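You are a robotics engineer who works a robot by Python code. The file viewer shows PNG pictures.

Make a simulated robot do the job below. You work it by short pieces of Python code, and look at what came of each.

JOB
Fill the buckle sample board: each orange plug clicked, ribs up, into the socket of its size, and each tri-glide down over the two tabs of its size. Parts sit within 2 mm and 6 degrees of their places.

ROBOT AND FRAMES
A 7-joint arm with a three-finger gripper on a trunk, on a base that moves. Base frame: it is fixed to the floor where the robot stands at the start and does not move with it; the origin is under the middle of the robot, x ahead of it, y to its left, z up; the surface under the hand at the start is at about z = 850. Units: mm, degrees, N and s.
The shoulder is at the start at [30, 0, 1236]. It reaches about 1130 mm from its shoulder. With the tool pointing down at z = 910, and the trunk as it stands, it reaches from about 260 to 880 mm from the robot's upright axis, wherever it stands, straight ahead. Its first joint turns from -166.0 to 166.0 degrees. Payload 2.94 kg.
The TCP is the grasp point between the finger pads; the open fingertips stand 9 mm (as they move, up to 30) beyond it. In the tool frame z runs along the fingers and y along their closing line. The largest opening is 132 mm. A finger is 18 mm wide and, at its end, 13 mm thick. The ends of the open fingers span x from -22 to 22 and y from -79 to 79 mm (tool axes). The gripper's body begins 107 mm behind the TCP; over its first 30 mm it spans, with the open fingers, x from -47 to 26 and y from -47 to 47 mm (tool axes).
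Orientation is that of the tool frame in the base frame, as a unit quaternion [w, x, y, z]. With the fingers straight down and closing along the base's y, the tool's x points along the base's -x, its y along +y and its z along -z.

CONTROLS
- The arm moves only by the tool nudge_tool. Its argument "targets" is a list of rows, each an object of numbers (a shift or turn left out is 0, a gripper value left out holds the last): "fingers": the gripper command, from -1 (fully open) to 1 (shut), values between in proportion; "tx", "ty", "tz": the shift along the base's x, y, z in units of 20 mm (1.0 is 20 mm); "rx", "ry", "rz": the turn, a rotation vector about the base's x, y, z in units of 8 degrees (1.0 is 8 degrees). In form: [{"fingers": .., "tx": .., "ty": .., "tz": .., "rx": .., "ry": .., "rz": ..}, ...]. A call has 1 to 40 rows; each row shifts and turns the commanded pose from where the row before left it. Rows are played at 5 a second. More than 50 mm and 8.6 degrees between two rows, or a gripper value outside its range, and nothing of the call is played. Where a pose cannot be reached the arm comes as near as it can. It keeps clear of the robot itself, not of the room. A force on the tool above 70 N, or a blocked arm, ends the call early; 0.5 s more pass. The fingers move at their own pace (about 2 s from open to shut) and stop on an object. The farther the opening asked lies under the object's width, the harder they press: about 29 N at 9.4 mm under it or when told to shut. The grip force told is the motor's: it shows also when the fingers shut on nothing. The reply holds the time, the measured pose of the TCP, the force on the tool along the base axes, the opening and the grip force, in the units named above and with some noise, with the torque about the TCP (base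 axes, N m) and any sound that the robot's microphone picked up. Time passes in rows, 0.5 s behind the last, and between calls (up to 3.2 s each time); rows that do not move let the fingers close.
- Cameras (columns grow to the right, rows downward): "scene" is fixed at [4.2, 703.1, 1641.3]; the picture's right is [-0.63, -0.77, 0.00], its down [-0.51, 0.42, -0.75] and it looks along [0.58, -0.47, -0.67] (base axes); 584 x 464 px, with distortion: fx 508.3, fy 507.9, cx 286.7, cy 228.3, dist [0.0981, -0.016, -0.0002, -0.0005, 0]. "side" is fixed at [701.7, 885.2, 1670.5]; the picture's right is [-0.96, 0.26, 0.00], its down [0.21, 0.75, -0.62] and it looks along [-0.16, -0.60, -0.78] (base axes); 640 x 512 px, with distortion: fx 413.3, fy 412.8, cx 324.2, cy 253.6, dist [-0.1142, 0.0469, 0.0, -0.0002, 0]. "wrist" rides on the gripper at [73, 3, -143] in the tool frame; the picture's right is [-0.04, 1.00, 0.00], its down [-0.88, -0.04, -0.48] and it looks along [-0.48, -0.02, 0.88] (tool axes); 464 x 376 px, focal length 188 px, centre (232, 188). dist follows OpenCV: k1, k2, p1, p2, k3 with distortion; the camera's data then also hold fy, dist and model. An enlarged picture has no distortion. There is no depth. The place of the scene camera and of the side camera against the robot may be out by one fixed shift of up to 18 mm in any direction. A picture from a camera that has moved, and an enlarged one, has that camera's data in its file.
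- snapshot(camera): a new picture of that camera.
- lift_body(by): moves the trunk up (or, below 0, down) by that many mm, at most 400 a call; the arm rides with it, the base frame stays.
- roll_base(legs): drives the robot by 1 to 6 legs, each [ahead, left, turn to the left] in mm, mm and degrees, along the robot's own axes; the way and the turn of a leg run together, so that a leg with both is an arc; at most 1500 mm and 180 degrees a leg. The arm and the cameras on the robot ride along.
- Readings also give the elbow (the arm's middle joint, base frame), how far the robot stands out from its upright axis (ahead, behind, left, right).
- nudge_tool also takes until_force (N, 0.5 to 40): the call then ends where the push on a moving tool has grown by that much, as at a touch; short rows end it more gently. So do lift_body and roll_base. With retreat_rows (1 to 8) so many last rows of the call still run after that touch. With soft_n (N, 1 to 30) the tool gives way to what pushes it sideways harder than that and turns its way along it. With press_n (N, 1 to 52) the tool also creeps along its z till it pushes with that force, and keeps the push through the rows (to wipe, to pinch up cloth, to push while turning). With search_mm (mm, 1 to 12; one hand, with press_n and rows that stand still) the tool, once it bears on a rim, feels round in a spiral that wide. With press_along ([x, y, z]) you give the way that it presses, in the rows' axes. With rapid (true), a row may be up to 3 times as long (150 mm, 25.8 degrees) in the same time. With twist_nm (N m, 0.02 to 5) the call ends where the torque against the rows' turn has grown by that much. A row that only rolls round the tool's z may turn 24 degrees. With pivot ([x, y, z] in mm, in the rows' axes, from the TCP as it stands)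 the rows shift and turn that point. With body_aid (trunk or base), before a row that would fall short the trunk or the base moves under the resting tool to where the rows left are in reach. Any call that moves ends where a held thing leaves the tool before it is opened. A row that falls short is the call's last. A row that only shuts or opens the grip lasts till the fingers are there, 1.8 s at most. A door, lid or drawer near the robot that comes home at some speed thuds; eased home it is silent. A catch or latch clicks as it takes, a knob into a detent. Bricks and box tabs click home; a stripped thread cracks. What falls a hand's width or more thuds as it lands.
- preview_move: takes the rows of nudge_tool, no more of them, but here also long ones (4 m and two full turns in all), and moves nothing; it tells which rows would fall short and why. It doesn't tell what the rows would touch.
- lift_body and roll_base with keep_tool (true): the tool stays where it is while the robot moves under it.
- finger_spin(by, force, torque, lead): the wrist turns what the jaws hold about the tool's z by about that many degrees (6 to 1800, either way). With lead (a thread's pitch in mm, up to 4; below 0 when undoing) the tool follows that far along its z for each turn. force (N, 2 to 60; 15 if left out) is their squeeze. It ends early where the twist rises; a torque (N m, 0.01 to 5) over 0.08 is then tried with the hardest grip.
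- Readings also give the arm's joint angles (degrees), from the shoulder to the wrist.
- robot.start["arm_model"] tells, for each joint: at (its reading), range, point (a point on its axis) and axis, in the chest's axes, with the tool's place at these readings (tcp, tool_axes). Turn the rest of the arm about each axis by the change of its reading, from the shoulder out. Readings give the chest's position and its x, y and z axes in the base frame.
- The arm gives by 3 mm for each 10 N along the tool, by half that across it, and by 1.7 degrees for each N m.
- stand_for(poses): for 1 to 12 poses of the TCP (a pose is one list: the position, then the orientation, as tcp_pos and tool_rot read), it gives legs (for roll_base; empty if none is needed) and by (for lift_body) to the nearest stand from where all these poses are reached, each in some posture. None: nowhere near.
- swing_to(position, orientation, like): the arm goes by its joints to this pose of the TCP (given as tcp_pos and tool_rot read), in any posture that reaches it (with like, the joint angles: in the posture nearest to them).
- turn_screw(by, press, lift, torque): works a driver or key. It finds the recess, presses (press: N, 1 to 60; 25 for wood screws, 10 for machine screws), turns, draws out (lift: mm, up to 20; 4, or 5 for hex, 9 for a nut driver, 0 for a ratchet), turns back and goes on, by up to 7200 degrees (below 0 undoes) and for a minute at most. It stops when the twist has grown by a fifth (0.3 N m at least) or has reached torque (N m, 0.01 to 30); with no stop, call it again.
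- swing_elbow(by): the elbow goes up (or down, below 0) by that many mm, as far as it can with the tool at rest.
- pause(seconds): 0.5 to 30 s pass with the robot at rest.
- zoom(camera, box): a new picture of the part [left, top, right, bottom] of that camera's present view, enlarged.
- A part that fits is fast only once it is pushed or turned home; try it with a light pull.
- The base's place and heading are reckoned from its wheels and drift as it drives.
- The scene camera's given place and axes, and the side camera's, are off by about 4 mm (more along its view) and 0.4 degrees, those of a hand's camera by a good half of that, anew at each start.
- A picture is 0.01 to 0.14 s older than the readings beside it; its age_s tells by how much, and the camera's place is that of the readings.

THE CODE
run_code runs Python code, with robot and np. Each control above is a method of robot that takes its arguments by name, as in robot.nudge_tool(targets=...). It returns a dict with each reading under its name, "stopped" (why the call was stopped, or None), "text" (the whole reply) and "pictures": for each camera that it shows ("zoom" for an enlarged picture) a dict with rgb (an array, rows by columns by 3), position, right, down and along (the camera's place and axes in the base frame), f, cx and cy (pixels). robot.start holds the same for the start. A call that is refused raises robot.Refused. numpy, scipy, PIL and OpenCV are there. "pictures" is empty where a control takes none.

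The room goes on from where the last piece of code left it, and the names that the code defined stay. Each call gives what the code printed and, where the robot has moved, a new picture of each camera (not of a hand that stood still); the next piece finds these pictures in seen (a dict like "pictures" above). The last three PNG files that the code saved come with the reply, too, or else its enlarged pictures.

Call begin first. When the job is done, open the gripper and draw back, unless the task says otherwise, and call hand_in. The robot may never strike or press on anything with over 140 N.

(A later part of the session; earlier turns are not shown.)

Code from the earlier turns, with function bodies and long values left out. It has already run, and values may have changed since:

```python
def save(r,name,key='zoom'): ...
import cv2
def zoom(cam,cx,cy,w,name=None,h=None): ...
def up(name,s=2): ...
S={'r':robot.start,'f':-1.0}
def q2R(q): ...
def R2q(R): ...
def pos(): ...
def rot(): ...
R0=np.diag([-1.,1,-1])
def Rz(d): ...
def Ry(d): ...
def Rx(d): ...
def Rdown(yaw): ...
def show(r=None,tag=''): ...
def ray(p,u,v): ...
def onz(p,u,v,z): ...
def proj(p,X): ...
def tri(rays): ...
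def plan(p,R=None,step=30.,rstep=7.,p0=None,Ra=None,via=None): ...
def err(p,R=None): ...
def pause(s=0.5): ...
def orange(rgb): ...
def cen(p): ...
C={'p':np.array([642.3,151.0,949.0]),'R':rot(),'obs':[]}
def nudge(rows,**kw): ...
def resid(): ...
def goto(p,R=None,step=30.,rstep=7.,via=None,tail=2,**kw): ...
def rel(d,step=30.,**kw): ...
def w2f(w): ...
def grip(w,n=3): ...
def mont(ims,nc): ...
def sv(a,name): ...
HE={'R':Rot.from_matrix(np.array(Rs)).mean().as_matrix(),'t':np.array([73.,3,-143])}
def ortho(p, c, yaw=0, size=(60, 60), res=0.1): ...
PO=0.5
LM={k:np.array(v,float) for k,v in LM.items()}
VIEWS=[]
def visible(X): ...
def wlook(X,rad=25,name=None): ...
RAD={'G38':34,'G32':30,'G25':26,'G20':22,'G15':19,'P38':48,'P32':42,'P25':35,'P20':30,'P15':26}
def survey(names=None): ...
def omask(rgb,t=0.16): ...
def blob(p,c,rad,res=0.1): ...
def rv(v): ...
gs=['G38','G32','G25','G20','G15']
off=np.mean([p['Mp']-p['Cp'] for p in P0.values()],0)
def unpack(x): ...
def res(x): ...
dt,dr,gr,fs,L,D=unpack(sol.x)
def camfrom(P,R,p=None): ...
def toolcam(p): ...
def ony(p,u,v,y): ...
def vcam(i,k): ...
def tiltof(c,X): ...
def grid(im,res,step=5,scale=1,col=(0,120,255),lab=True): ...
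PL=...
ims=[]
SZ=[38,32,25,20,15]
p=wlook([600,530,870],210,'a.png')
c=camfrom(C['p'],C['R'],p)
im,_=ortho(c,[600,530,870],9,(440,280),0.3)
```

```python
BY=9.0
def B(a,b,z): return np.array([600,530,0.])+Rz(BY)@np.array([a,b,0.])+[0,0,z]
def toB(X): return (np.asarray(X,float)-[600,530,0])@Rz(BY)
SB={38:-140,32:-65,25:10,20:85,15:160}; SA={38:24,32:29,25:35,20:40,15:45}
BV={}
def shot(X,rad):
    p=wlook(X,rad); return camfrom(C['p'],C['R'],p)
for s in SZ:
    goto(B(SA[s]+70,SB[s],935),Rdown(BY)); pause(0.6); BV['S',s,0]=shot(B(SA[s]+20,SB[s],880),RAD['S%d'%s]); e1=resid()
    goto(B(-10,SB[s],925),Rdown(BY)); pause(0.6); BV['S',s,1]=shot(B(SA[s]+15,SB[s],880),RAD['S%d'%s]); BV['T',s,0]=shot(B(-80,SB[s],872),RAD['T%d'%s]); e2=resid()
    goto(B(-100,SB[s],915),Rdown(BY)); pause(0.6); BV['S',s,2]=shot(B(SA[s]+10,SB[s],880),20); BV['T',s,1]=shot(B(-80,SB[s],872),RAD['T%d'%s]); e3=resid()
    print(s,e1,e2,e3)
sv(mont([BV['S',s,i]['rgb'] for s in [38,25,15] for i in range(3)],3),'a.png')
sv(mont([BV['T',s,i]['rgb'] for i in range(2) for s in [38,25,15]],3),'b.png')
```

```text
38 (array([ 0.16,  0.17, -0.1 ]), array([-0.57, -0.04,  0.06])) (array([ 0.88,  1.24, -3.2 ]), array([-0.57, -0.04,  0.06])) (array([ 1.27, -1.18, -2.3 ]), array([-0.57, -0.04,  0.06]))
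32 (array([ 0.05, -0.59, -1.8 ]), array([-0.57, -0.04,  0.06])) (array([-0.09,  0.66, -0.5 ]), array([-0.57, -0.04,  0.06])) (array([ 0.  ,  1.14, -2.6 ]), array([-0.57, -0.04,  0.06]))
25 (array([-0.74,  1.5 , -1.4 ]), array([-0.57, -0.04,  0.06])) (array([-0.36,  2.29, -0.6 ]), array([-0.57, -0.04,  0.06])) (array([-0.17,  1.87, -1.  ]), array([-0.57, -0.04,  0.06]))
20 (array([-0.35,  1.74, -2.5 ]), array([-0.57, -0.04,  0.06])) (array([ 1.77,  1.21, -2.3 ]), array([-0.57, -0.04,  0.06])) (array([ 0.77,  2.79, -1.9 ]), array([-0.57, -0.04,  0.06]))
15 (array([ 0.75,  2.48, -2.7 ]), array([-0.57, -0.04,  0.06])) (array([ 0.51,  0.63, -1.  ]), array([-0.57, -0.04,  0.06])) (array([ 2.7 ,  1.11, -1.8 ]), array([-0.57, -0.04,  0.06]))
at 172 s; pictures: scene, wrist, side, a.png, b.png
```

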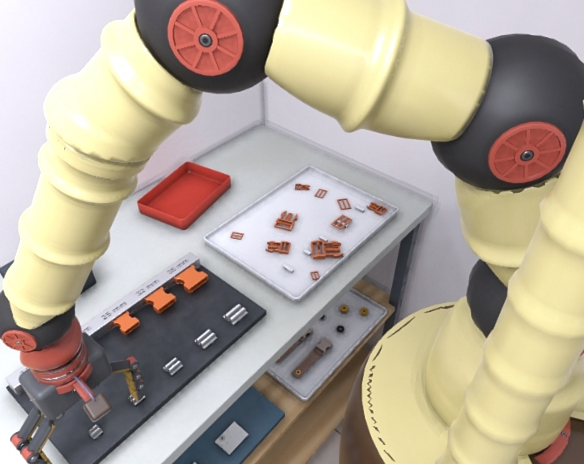

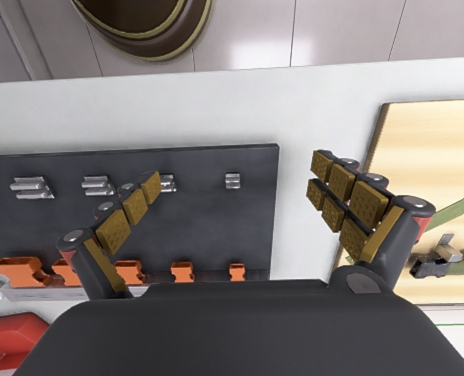

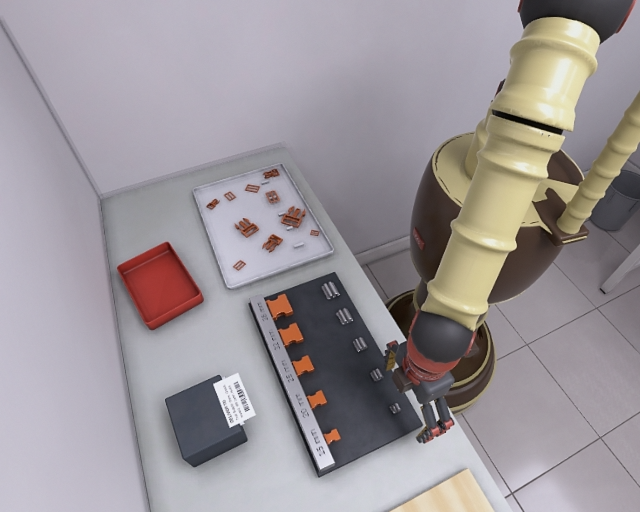

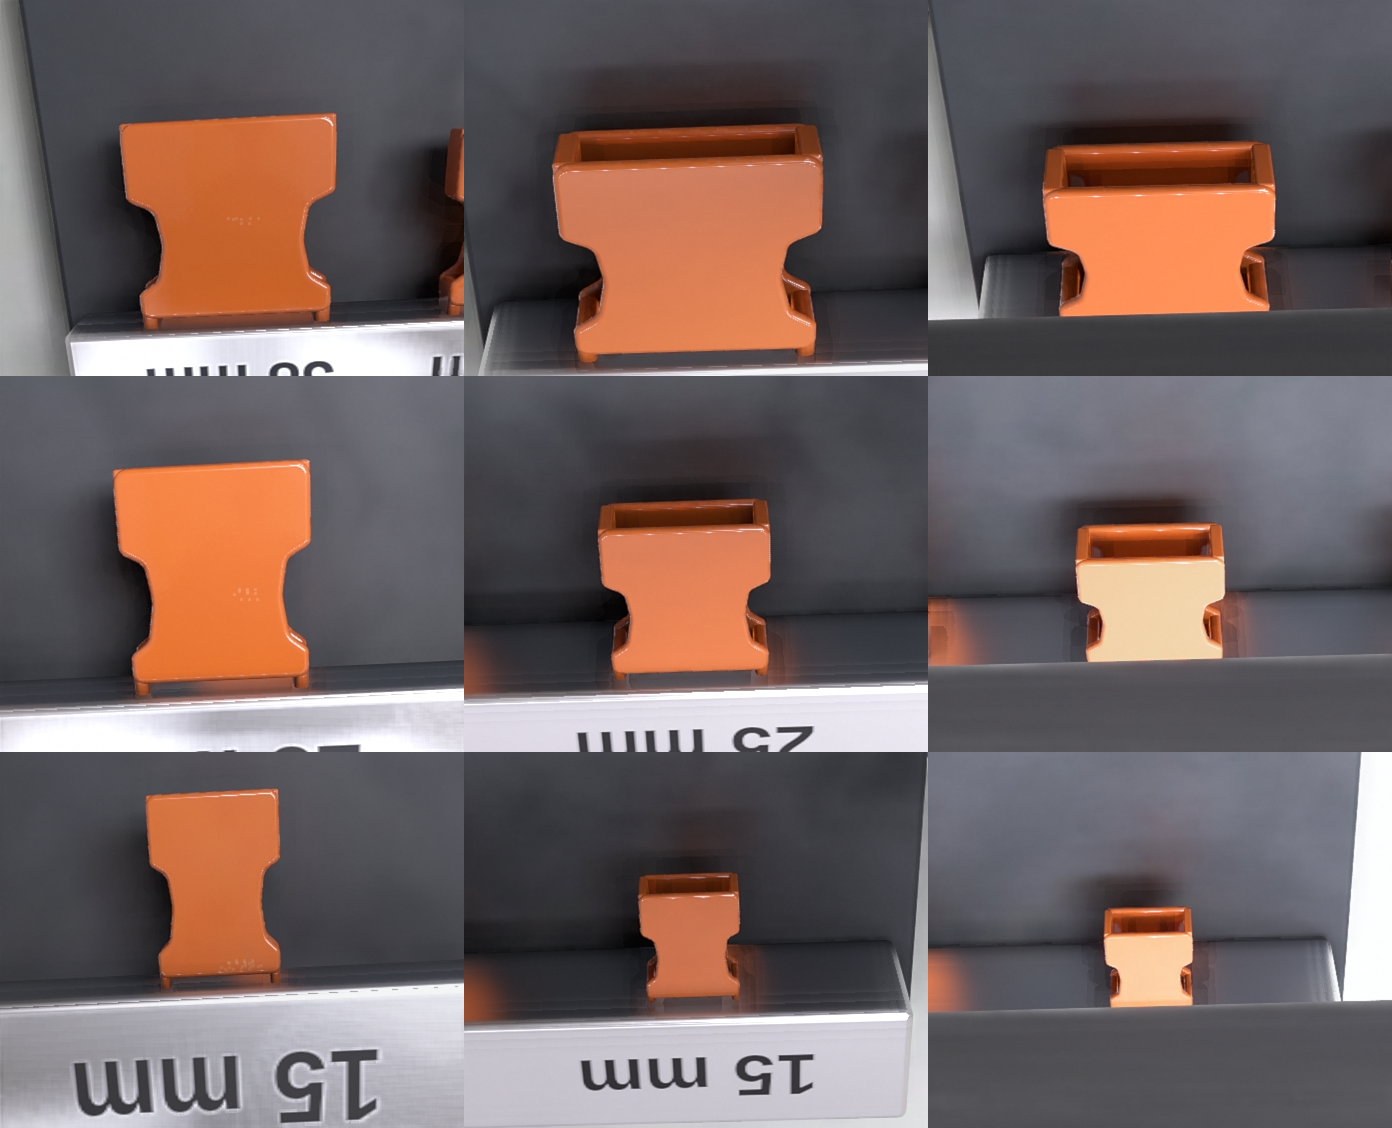

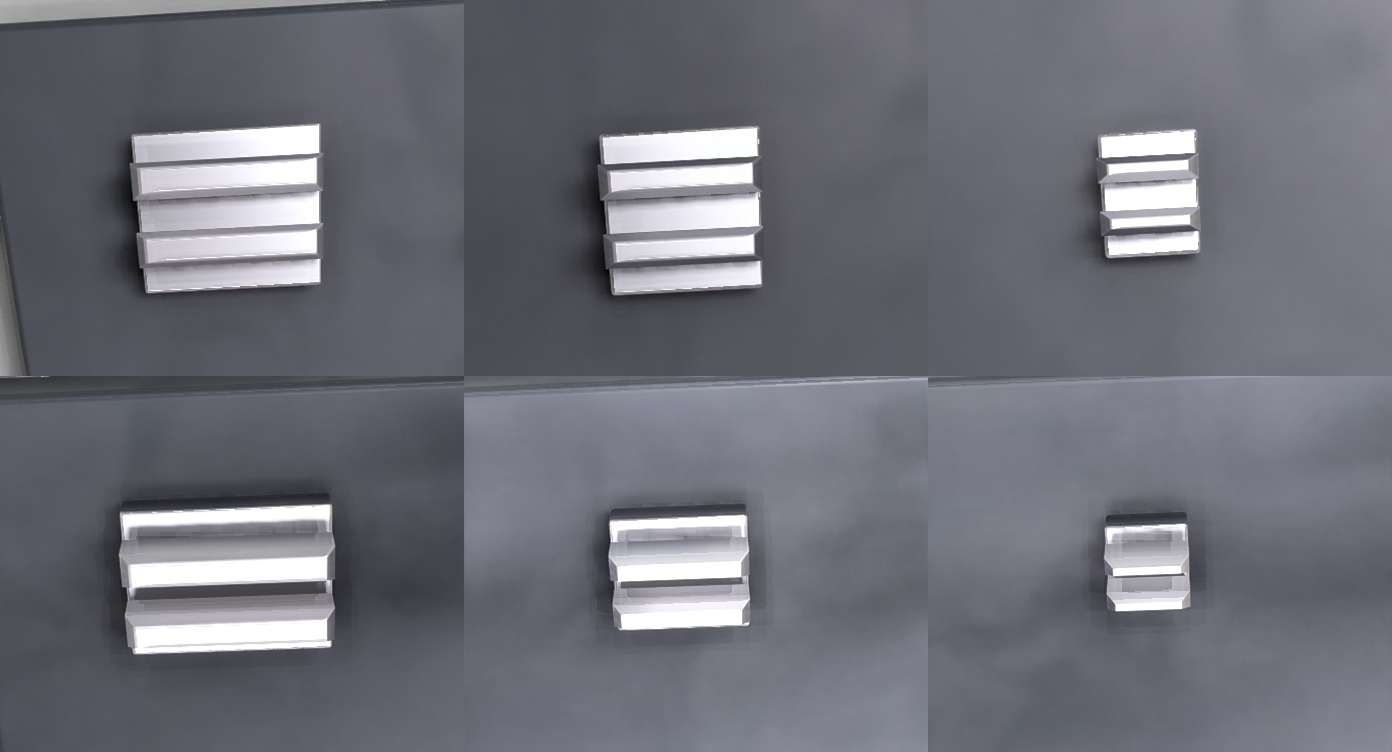

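```python
def rect_plane(p,c,eu,ev,size,res=0.1):
    # eu: image right, ev: image up
    W,H=int(size[0]/res),int(size[1]/res); v,u=np.mgrid[:H,:W]
    X=np.asarray(c,float)+((u-(W-1)/2)*res)[...,None]*np.asarray(eu)-((v-(H-1)/2)*res)[...,None]*np.asarray(ev)
    uv=proj(p,X).astype(np.float32)
    return cv2.remap(p['rgb'].astype(np.uint8),uv[...,0]-PO,uv[...,1]-PO,cv2.INTER_CUBIC,borderValue=(0,0,255))
def edges(im):
    g=cv2.GaussianBlur(im.astype(np.float32),(0,0),1.5); 
    g=g/(g.mean()+1)
    return np.sqrt(sum(cv2.Sobel(g[...,i],cv2.CV_32F,1,0)**2+cv2.Sobel(g[...,i],cv2.CV_32F,0,1)**2 for i in range(3)))
ZS=884
ims=[grid(ortho(BV['S',s,i],B(SA[s]+15,SB[s],ZS),BY,(60,50),0.1)[0],0.1) for s in [38,15] for i in range(3)]
sv(mont(ims,3),'a.png')
ims=[grid(ortho(BV['T',s,i],B(-80,SB[s],870),BY,(50,40),0.1)[0],0.1) for i in range(2) for s in [38,25,15]]
sv(mont(ims,3),'b.png')
```

```text
at 172 s; pictures: a.png, b.png
```

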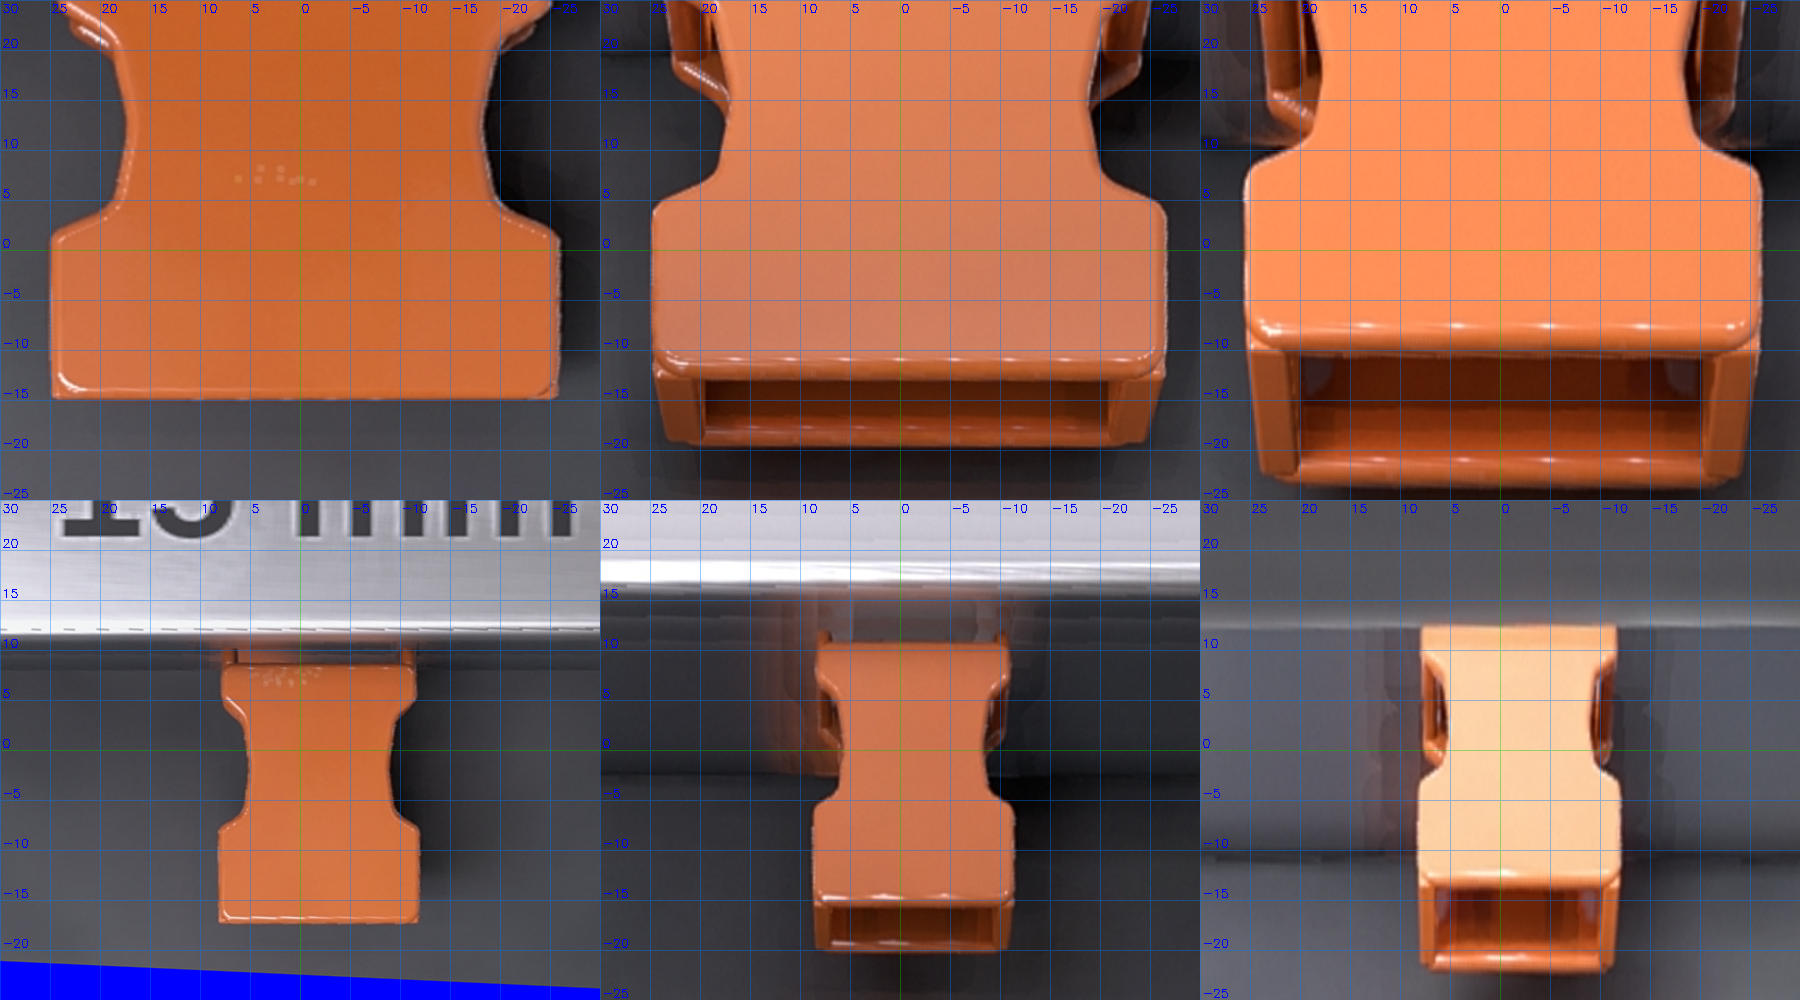

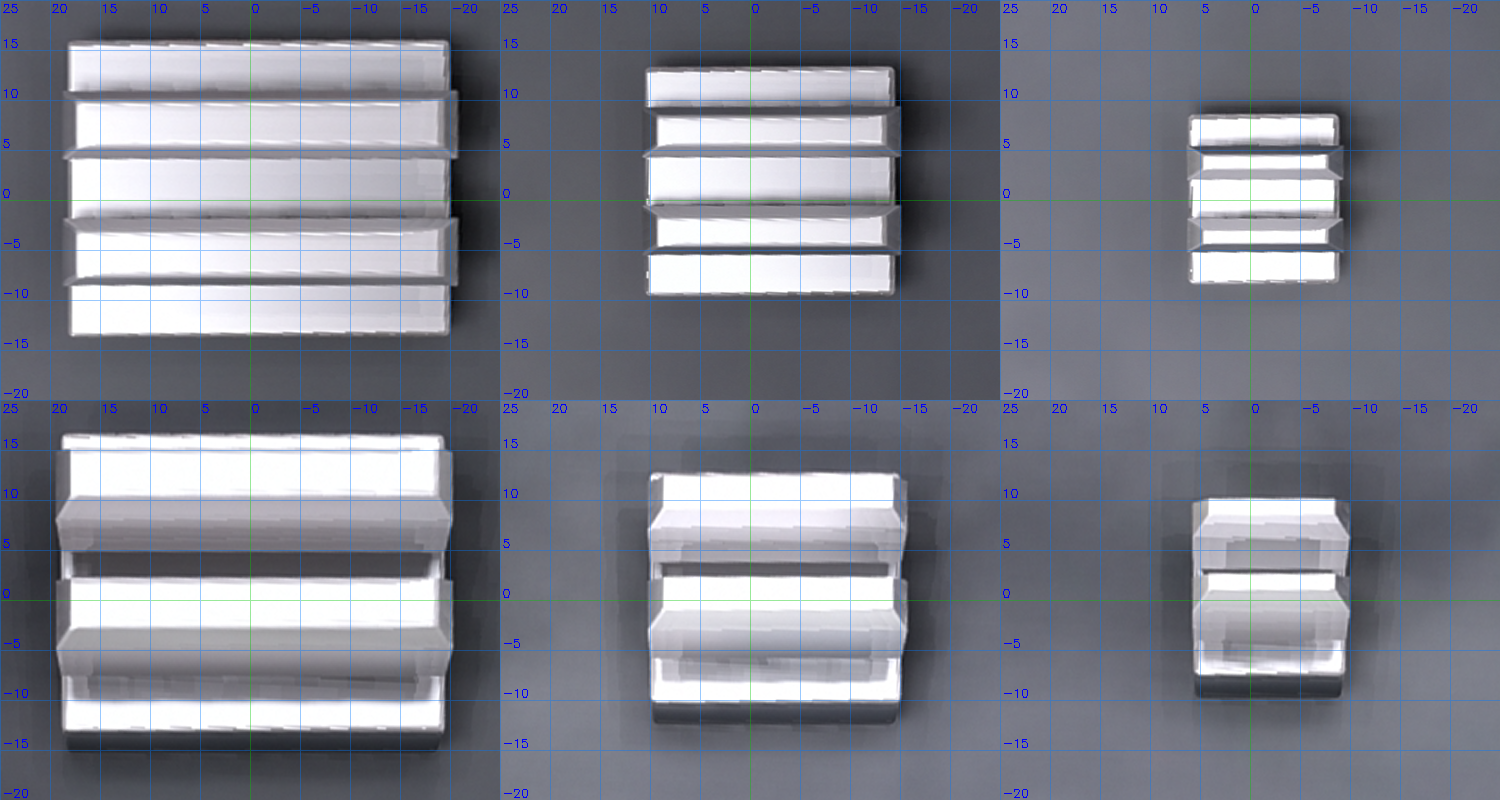

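```python
def step(d,n=3,**kw):
    d=np.asarray(d,float)
    r=nudge([dict(tx=d[0]/20,ty=d[1]/20,tz=d[2]/20)]+[{}]*n,**kw)
    return r
def F(r=None):
    r=r or S['r']; return np.array(r.get('mean force',r['wrist_force']),float)
def extra(r):
    base=('clock','tcp_pos','tool_rot','wrist_force','mean force','torque','width','grip_force','joint angles','elbow','joints allow','trunk travel','robot x','stands out','chest ')
    return [l for l in r['text'].split('\n') if l.strip() and not l.startswith(base)]
def probe(dirv,st,maxd,thr,verbose=True,n=4):
    dirv=np.asarray(dirv,float); dirv/=np.linalg.norm(dirv); log=[]
    F0=F(step([0,0,0],n))
    for i in range(int(round(maxd/st))):
        r=step(dirv*st,n); f=F(r)-F0; log.append((C['p'].copy(),pos(),f))
        if verbose: print('  cmd',C['p'],'read',pos(),'F',f,extra(r))
        if r['stopped'] or -f@dirv>thr: break
    return log
goto(B(-30,10,930),Rdown(BY)); grip(45,3)
goto(B(-30,10,903),Rdown(BY),step=10)
lg=probe([0,0,-1],0.8,14,5)
step([0,0,8])
```

```text
cmd [568.81 535.18 902.2 ] read [571.4 536.9 901.2] F [-0.06 -0.26 -0.04] []
  cmd [568.81 535.18 901.4 ] read [570.8 536.2 900.6] F [-0.3  -0.12 -0.23] []
  cmd [568.81 535.18 900.6 ] read [571.  535.1 898.9] F [-0.24 -0.29  0.02] []
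  cmd [568.81 535.18 899.8 ] read [571.4 535.2 899.3] F [-0.15  0.07  0.02] []
  cmd [568.81 535.18 899.  ] read [571.4 537.1 897.6] F [-0.11 -0.45 -0.12] []
  cmd [568.81 535.18 898.2 ] read [569.5 536.7 895.9] F [ 0.08 -0.07 -0.11] []
  cmd [568.81 535.18 897.4 ] read [569.5 536.8 896. ] F [ 0.02 -0.14  0.03] []
  cmd [568.81 535.18 896.6 ] read [569.7 536.8 895.7] F [-0.89 -0.65  1.39] []
  cmd [568.81 535.18 895.8 ] read [569.  537.1 895.6] F [ 1.21 -0.32  2.43] []
  cmd [568.81 535.18 895.  ] read [569.1 537.  895.6] F [-0.7  -1.21  4.95] []
  cmd [568.81 535.18 894.2 ] read [569.1 536.8 895.5] F [-0.03 -0.4   7.18] []
at 191 s; pictures: scene, wrist, side
```

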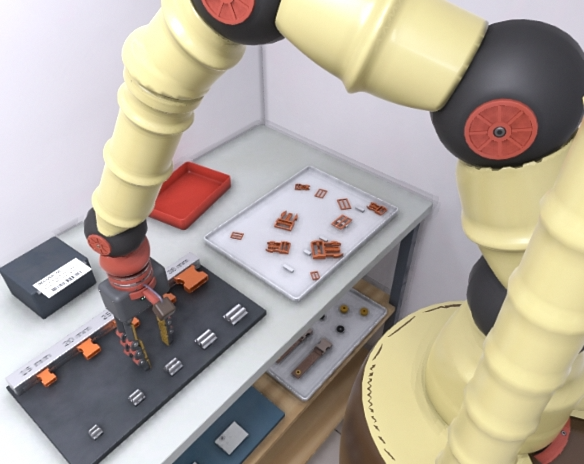

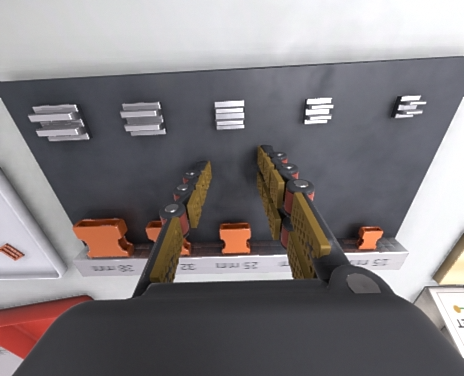

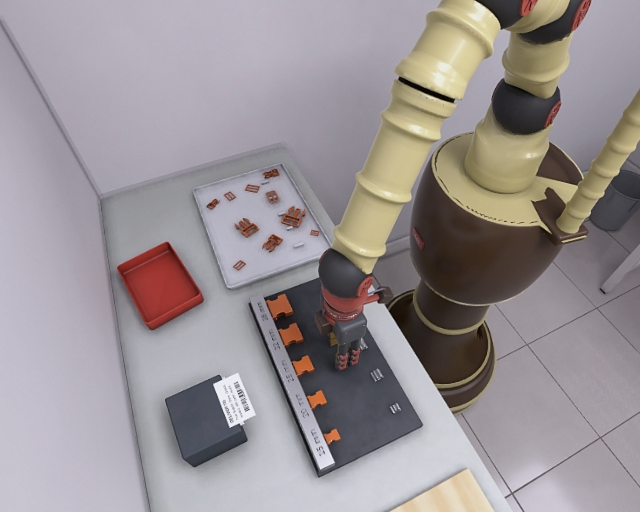

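```python
goto(B(-30,10,960),Rdown(BY)); grip(132,1)
goto([760,90,1060],Rdown(0)); pause(0.6)
tv=shot([665,90,856],215); print(resid())
goto([700,60,930],Rdown(0)); grip(45,3)
goto([700,60,890],Rdown(0),step=10)
lg=probe([0,0,-1],0.8,10,4)
step([0,0,30])
TM,TX=ortho(tv,[665,90,856],0,(440,340),0.3)
sv(grid(TM,0.3,20),'a.png')
```

```text
(array([ 1.2,  1.1, -1.5]), array([-0.23, -0.11, -0.  ]))
  cmd [700.   60.  889.2] read [699.2  61.2 888.9] F [0.21 0.05 0.29] []
  cmd [700.   60.  888.4] read [699.8  61.3 887.8] F [-0.18 -0.22 -0.01] []
  cmd [700.   60.  887.6] read [699.7  61.8 887.2] F [-0.13  0.11  0.  ] []
  cmd [700.   60.  886.8] read [700.1  61.3 885.5] F [-0.04  0.04  0.52] []
  cmd [700.  60. 886.] read [700.1  61.3 885.4] F [-0.07 -0.07  0.22] []
  cmd [700.   60.  885.2] read [699.   62.1 885.6] F [-0.01  0.11 -0.21] []
  cmd [700.   60.  884.4] read [699.2  62.  885.1] F [-0.34  0.25  0.86] []
  cmd [700.   60.  883.6] read [700.9  61.8 883.3] F [-1.56  0.41  2.77] []
  cmd [700.   60.  882.8] read [700.9  61.6 883.3] F [-0.71  2.3   4.16] []
at 217 s; pictures: scene, wrist, side, a.png
```

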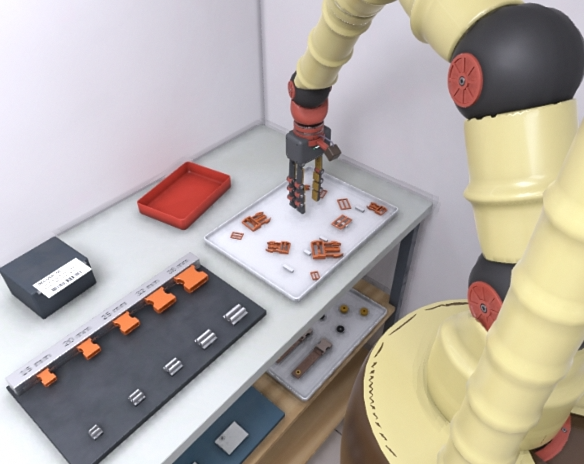

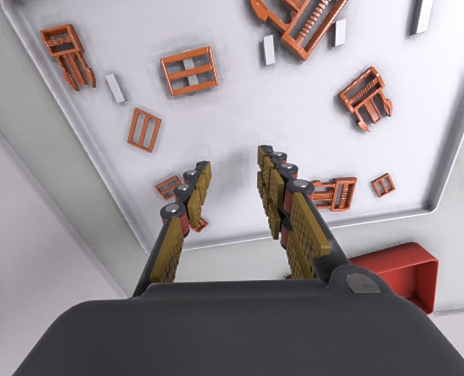

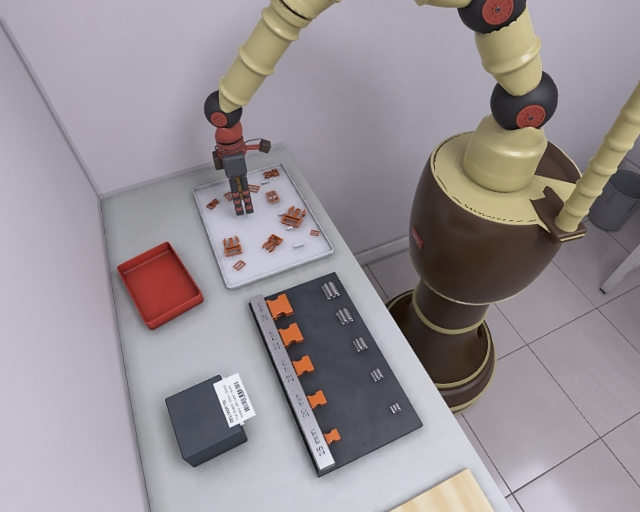

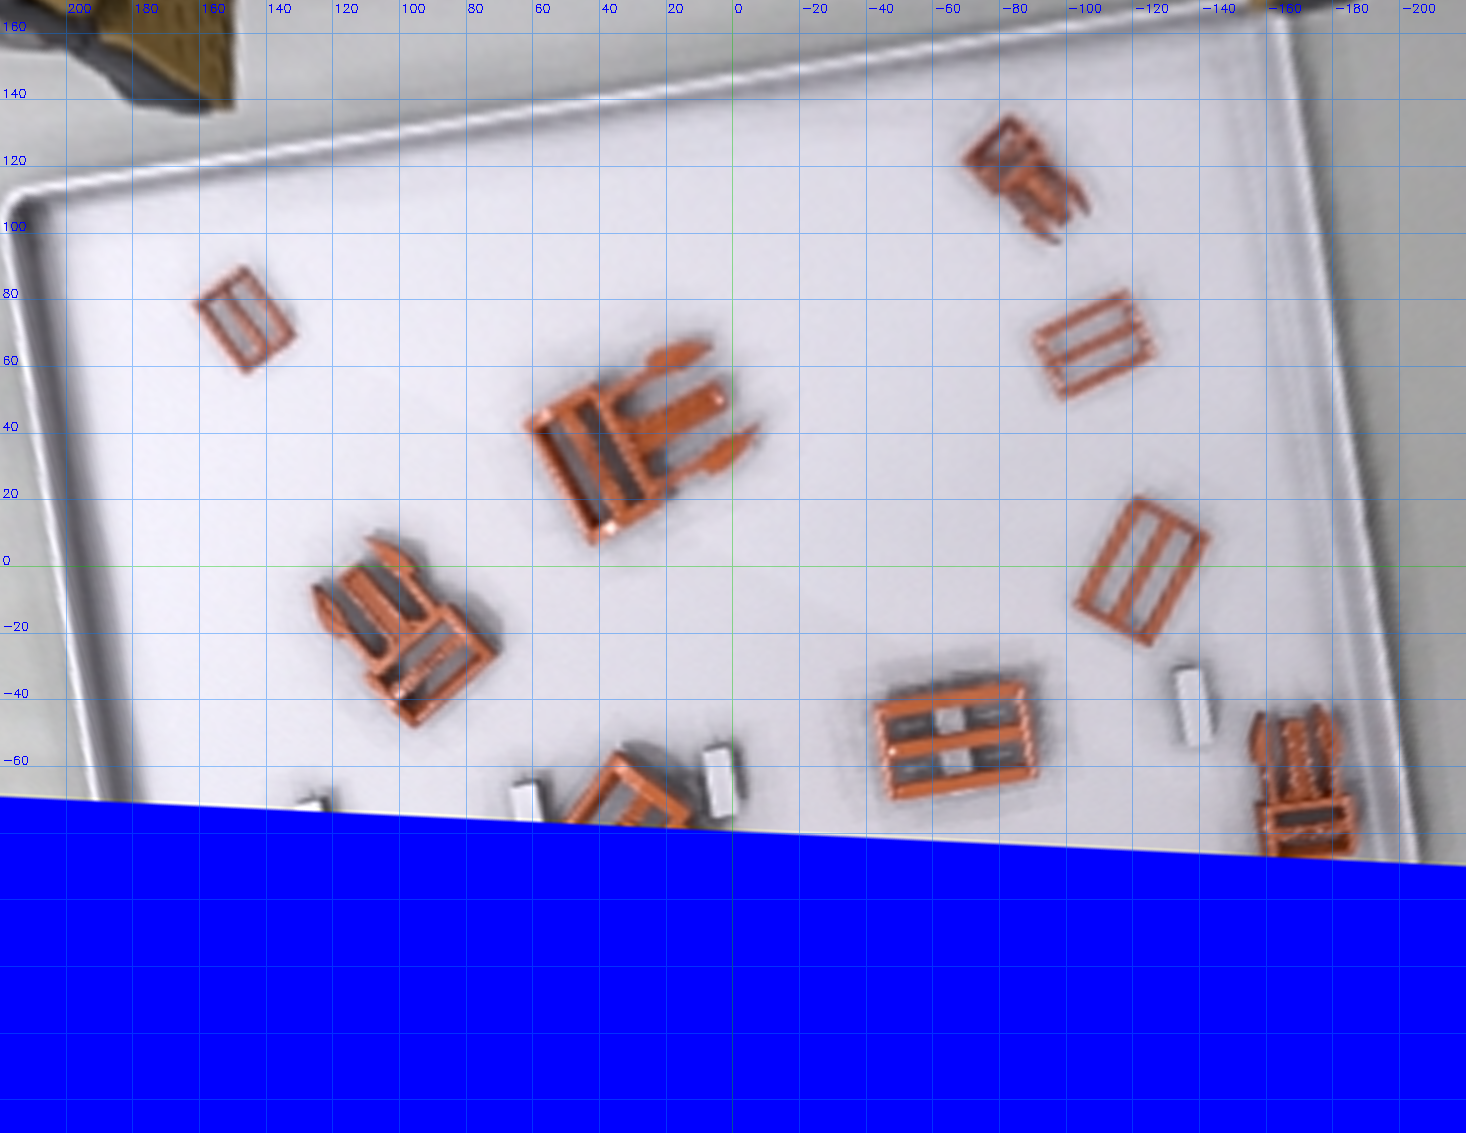

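```python
goto([700,60,980],Rdown(0)); grip(132,1)
goto([800,200,940],Rdown(0)); pause(0.6)
p32=shot([740,200,858],60)
sv(cv2.resize(p32['rgb'],None,fx=2,fy=2,interpolation=cv2.INTER_CUBIC),'b.png')
zoom('scene',252,225,97,'c.png'); up('c.png')
goto([690,90,1060],Rdown(0)); pause(0.6)
tv=shot([640,90,856],215)
TM,TX=ortho(tv,[665,90,856],0,(440,340),0.3)
sv(grid(TM,0.3,20),'a.png')
```

```text
at 226 s; pictures: scene, wrist, side, b.png, c.png, a.png
```

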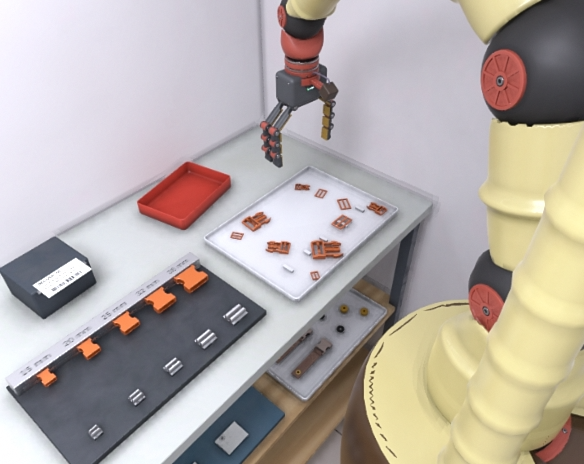

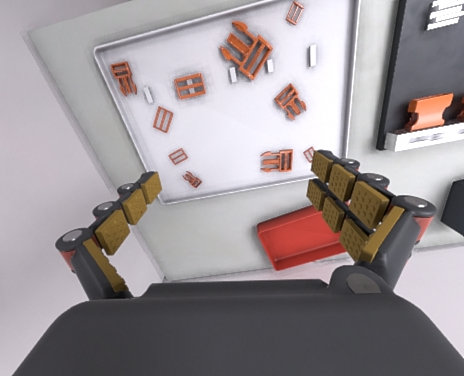

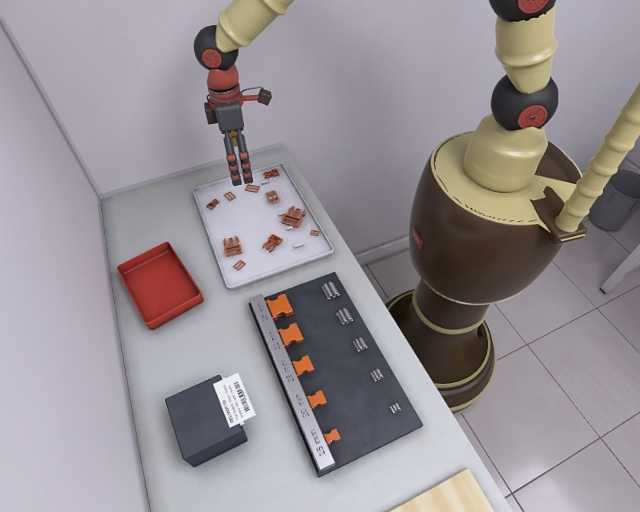

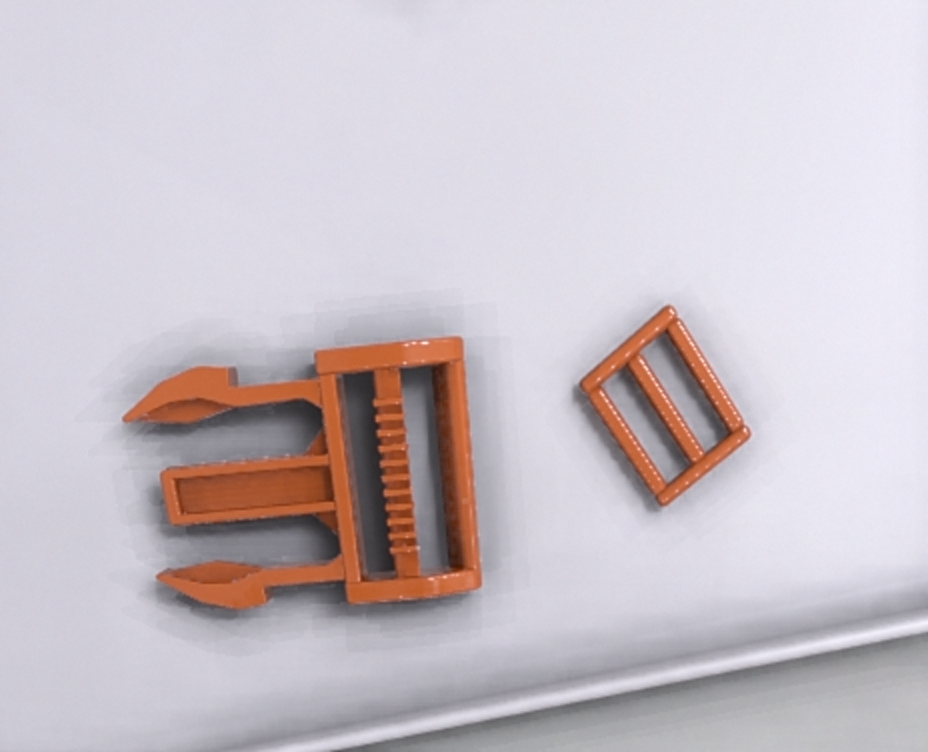

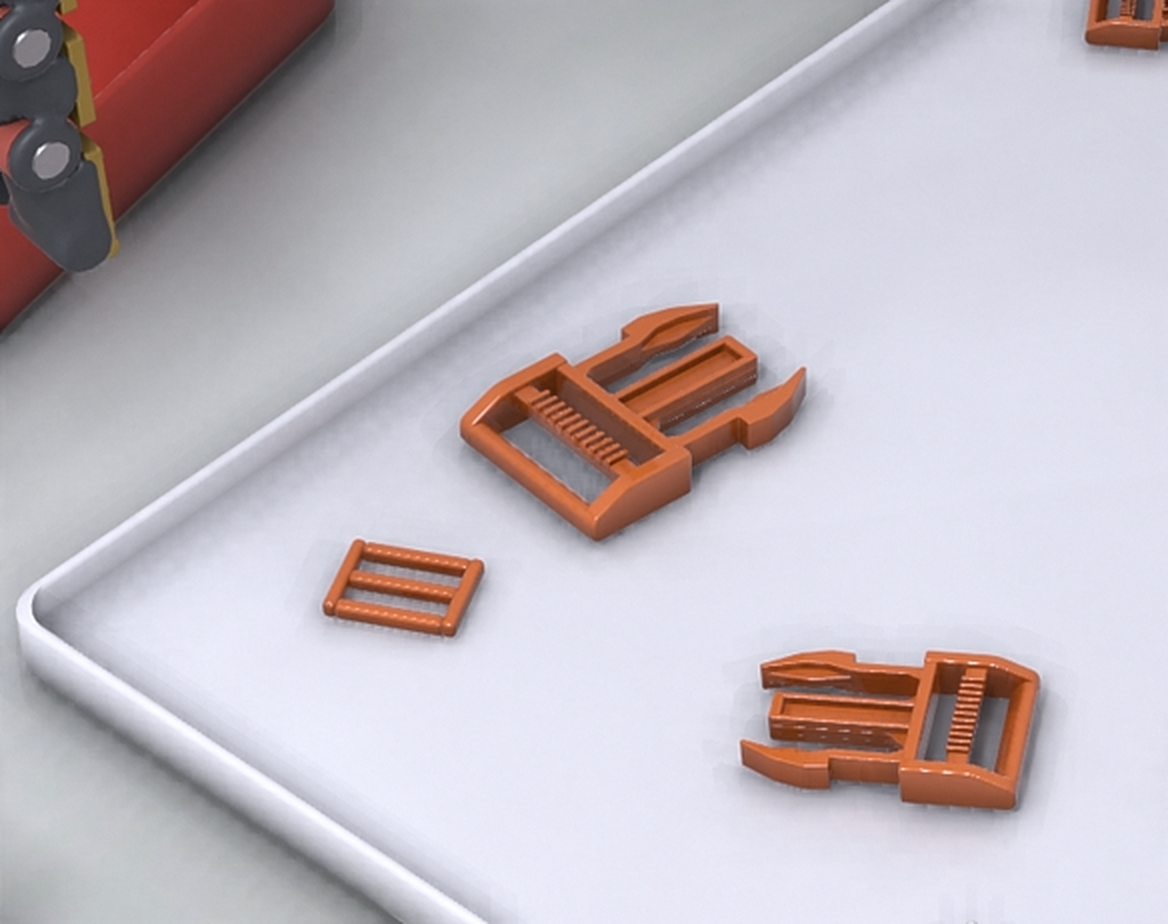

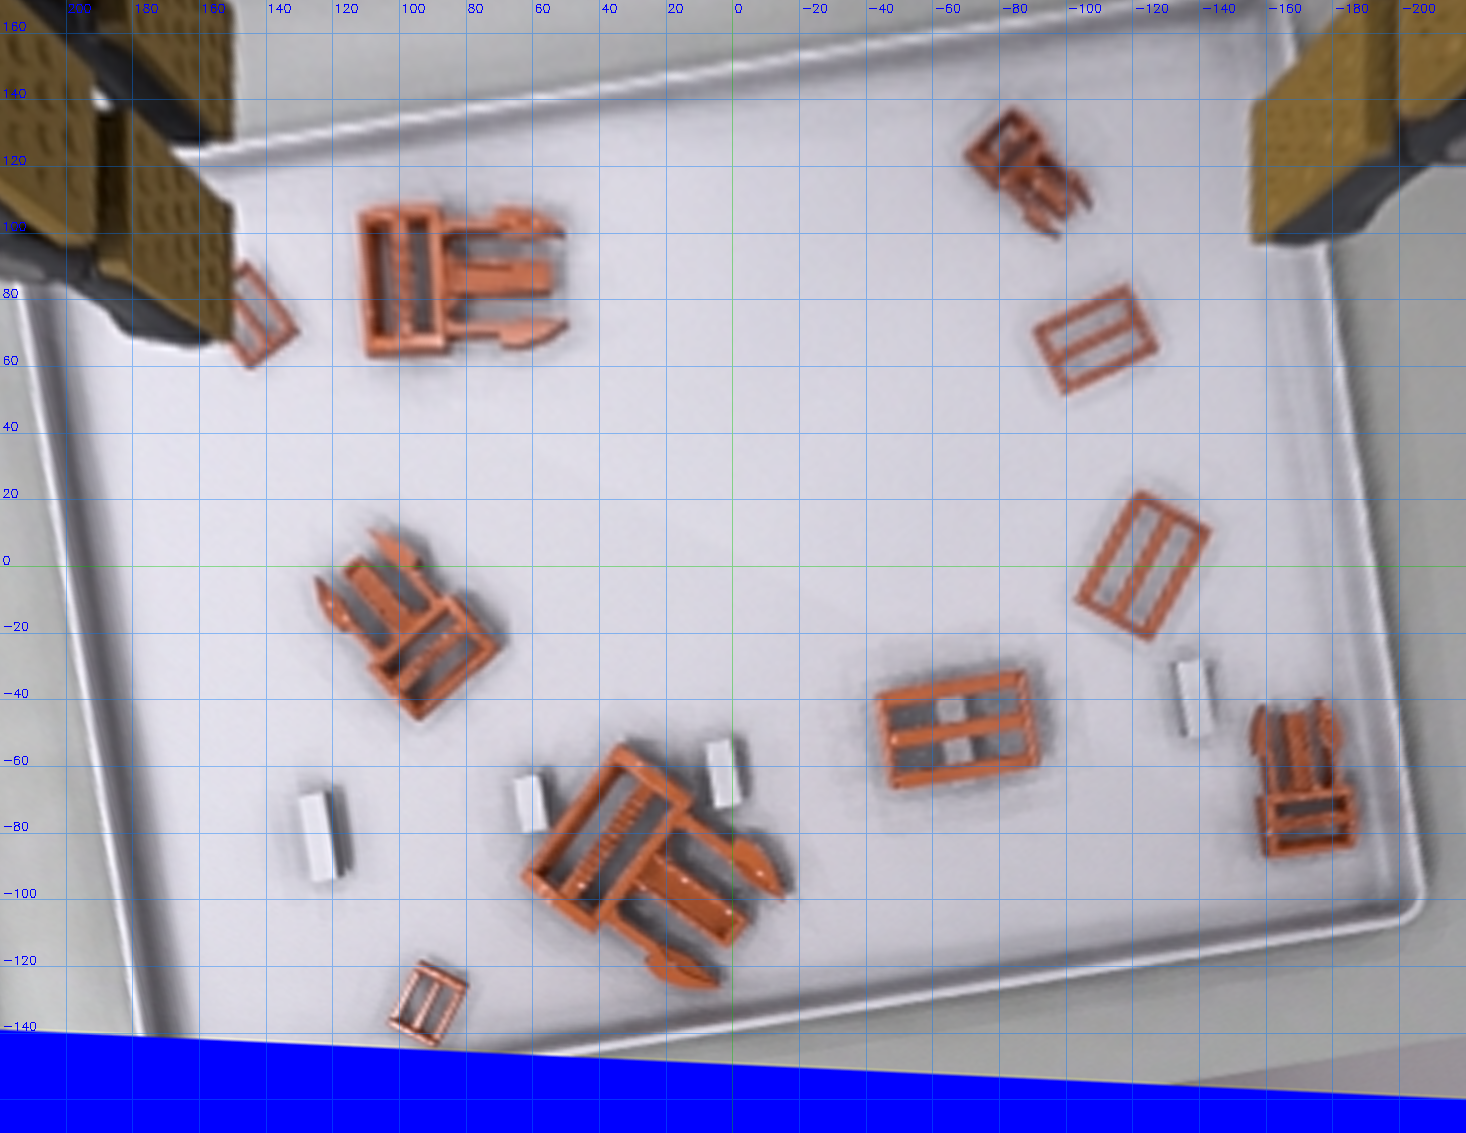

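```python
FLOOR=854.8; BOARD=867.1
def ztip(w):
    s=(w/2-22)/56.6; return 29.8-56.6*(1-np.sqrt(1-s*s))
def footprint(im,res,w,dx=0,dy=0,col=(255,0,255)):
    # image frame: up = tool -x (forward), left = tool +y
    H,W=im.shape[:2]
    def px(f,l): return (int(round((W-1)/2-(l+dy)/res)),int(round((H-1)/2-(f+dx)/res)))
    for f0,f1,l0,l1 in [(4,22,w/2,w/2+13),(-22,-4,w/2,w/2+13),(-9,9,-w/2-13,-w/2)]:
        cv2.rectangle(im,px(f0,l0),px(f1,l1),col,2)
    return im
def yawof(R): return np.degrees(np.arctan2(-R[1,0],-R[0,0]))
def locG(c,X,rad,yaw):
    b=blob(c,np.asarray(X,float),rad)
    P=b['pts'][:,:2]; best=None
    hull=cv2.convexHull(P.astype(np.float32))[:,0]
    for y in np.arange(yaw-8,yaw+8,0.05):
        Q=hull@Rz(y)[:2,:2]; e=Q.max(0)-Q.min(0)
        if best is None or e[0]*e[1]<best[0]: best=(e[0]*e[1],y,e,Rz(y)[:2,:2]@(Q.max(0)+Q.min(0))/2)
    return np.r_[best[3],X[2]],best[1],best[2],b['cut']
def fwd(yaw): return Rz(yaw)[:,0]
def left(yaw): return Rz(yaw)[:,1]
def survey_part(X,yaw,w,rad=55,zt=925,back=45):
    # camera nearly above the part
    X=np.asarray(X,float)
    goto(np.r_[X[:2],zt]+fwd(yaw)*back,Rdown(yaw)); pause(0.6)
    wide=shot(X,rad); return wide
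X=np.array([615.6,25.6,863.0]); yw=9.2
wide=survey_part(X,yw,57); c=shot(X,32)
Xg,yg,e,cut=locG(c,X,34,yw); print(Xg,yg,e,cut,resid())
im=footprint(grid(ortho(wide,Xg,yg,(110,90),0.12)[0],0.12,10),0.12,57); sv(im,'a.png')
```

```text
[615.85  25.07 863.  ] 8.900000000000006 [29.28 44.64] False (array([ 0.68,  1.31, -0.4 ]), array([-0.34, -0.03,  0.2 ]))
at 229 s; pictures: scene, wrist, side, a.png
```

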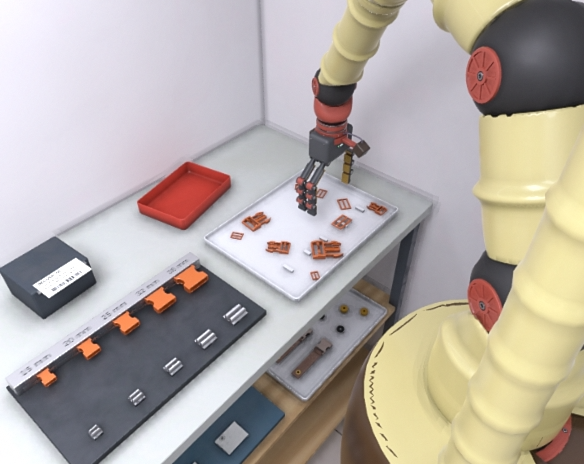

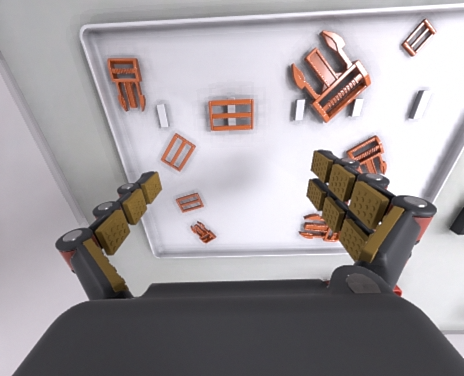

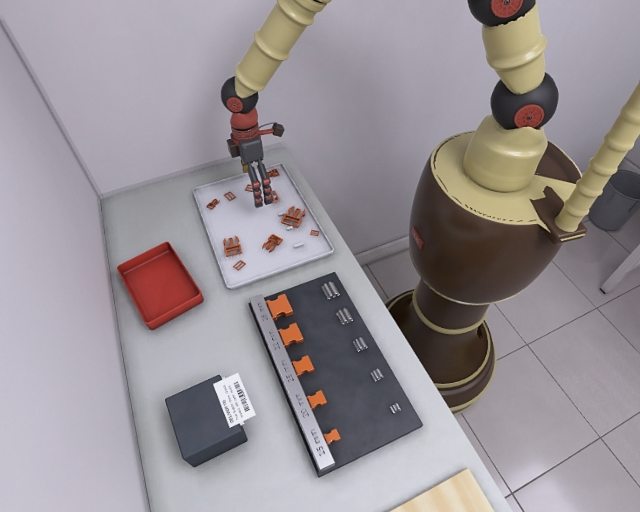

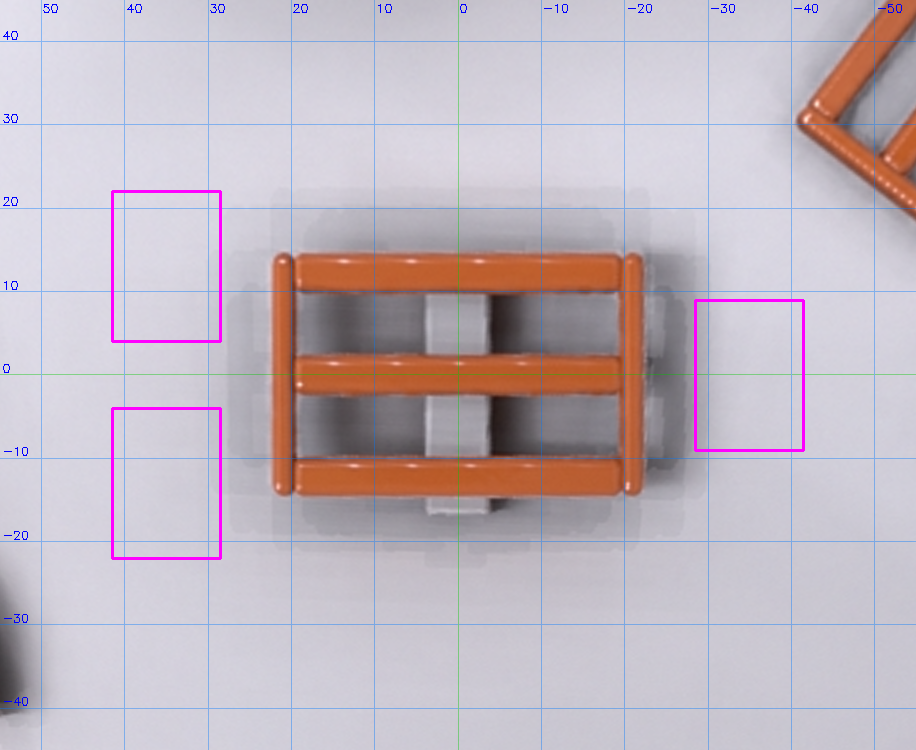

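```python
def toolview(zt,rad=35,size=(80,60),res=0.1,cx=0,w=None):
    # rectified view in the tool frame on the plane tool z = zt ; up = tool -x, left = tool +y
    Xw=C['p']+C['R']@np.array([-cx,0,zt])
    p=wlook(Xw,rad); c=camfrom(np.zeros(3),R0,p)
    im,X=ortho(c,[cx,0,-zt],0,size,res)
    return c,im,p
goto(np.r_[Xg[:2],915],Rdown(yg)); grip(52,3)
goto(np.r_[Xg[:2],900],Rdown(yg),step=10); pause(0.6)
c=shot(Xg,32); print(locG(c,Xg,34,yg),resid())
goto(np.r_[Xg[:2],889.3],Rdown(yg),step=4); pause(0.6); show()
c,im,p=toolview(889.3-863); sv(footprint(grid(im,0.1),0.1,52),'a.png')
print(locG(c,[0,0,-26.3],34,0))
zoom('scene',342,215,97,'b.png'); up('b.png')
```

```text
(array([615.91,  24.07, 863.  ]), np.float64(9.200000000000014), array([30.09, 44.8 ]), np.False_) (array([-1.15,  1.83, -0.6 ]), array([-0.24,  0.1 , -0.18]))
 t 235.1 p [617.2, 25.0, 887.1] ypr [ 8.72  0.13 -0.22] F [-0.6, 0.5, 0.4] T [0.02, -0.01, 0.01] w 51.8 g 0.0 stop: None []
(array([ -0.15,  -0.2 , -26.3 ]), np.float64(0.24999999999997158), array([30.23, 45.08]), np.False_)
at 235 s; pictures: scene, wrist, side, a.png, b.png
```

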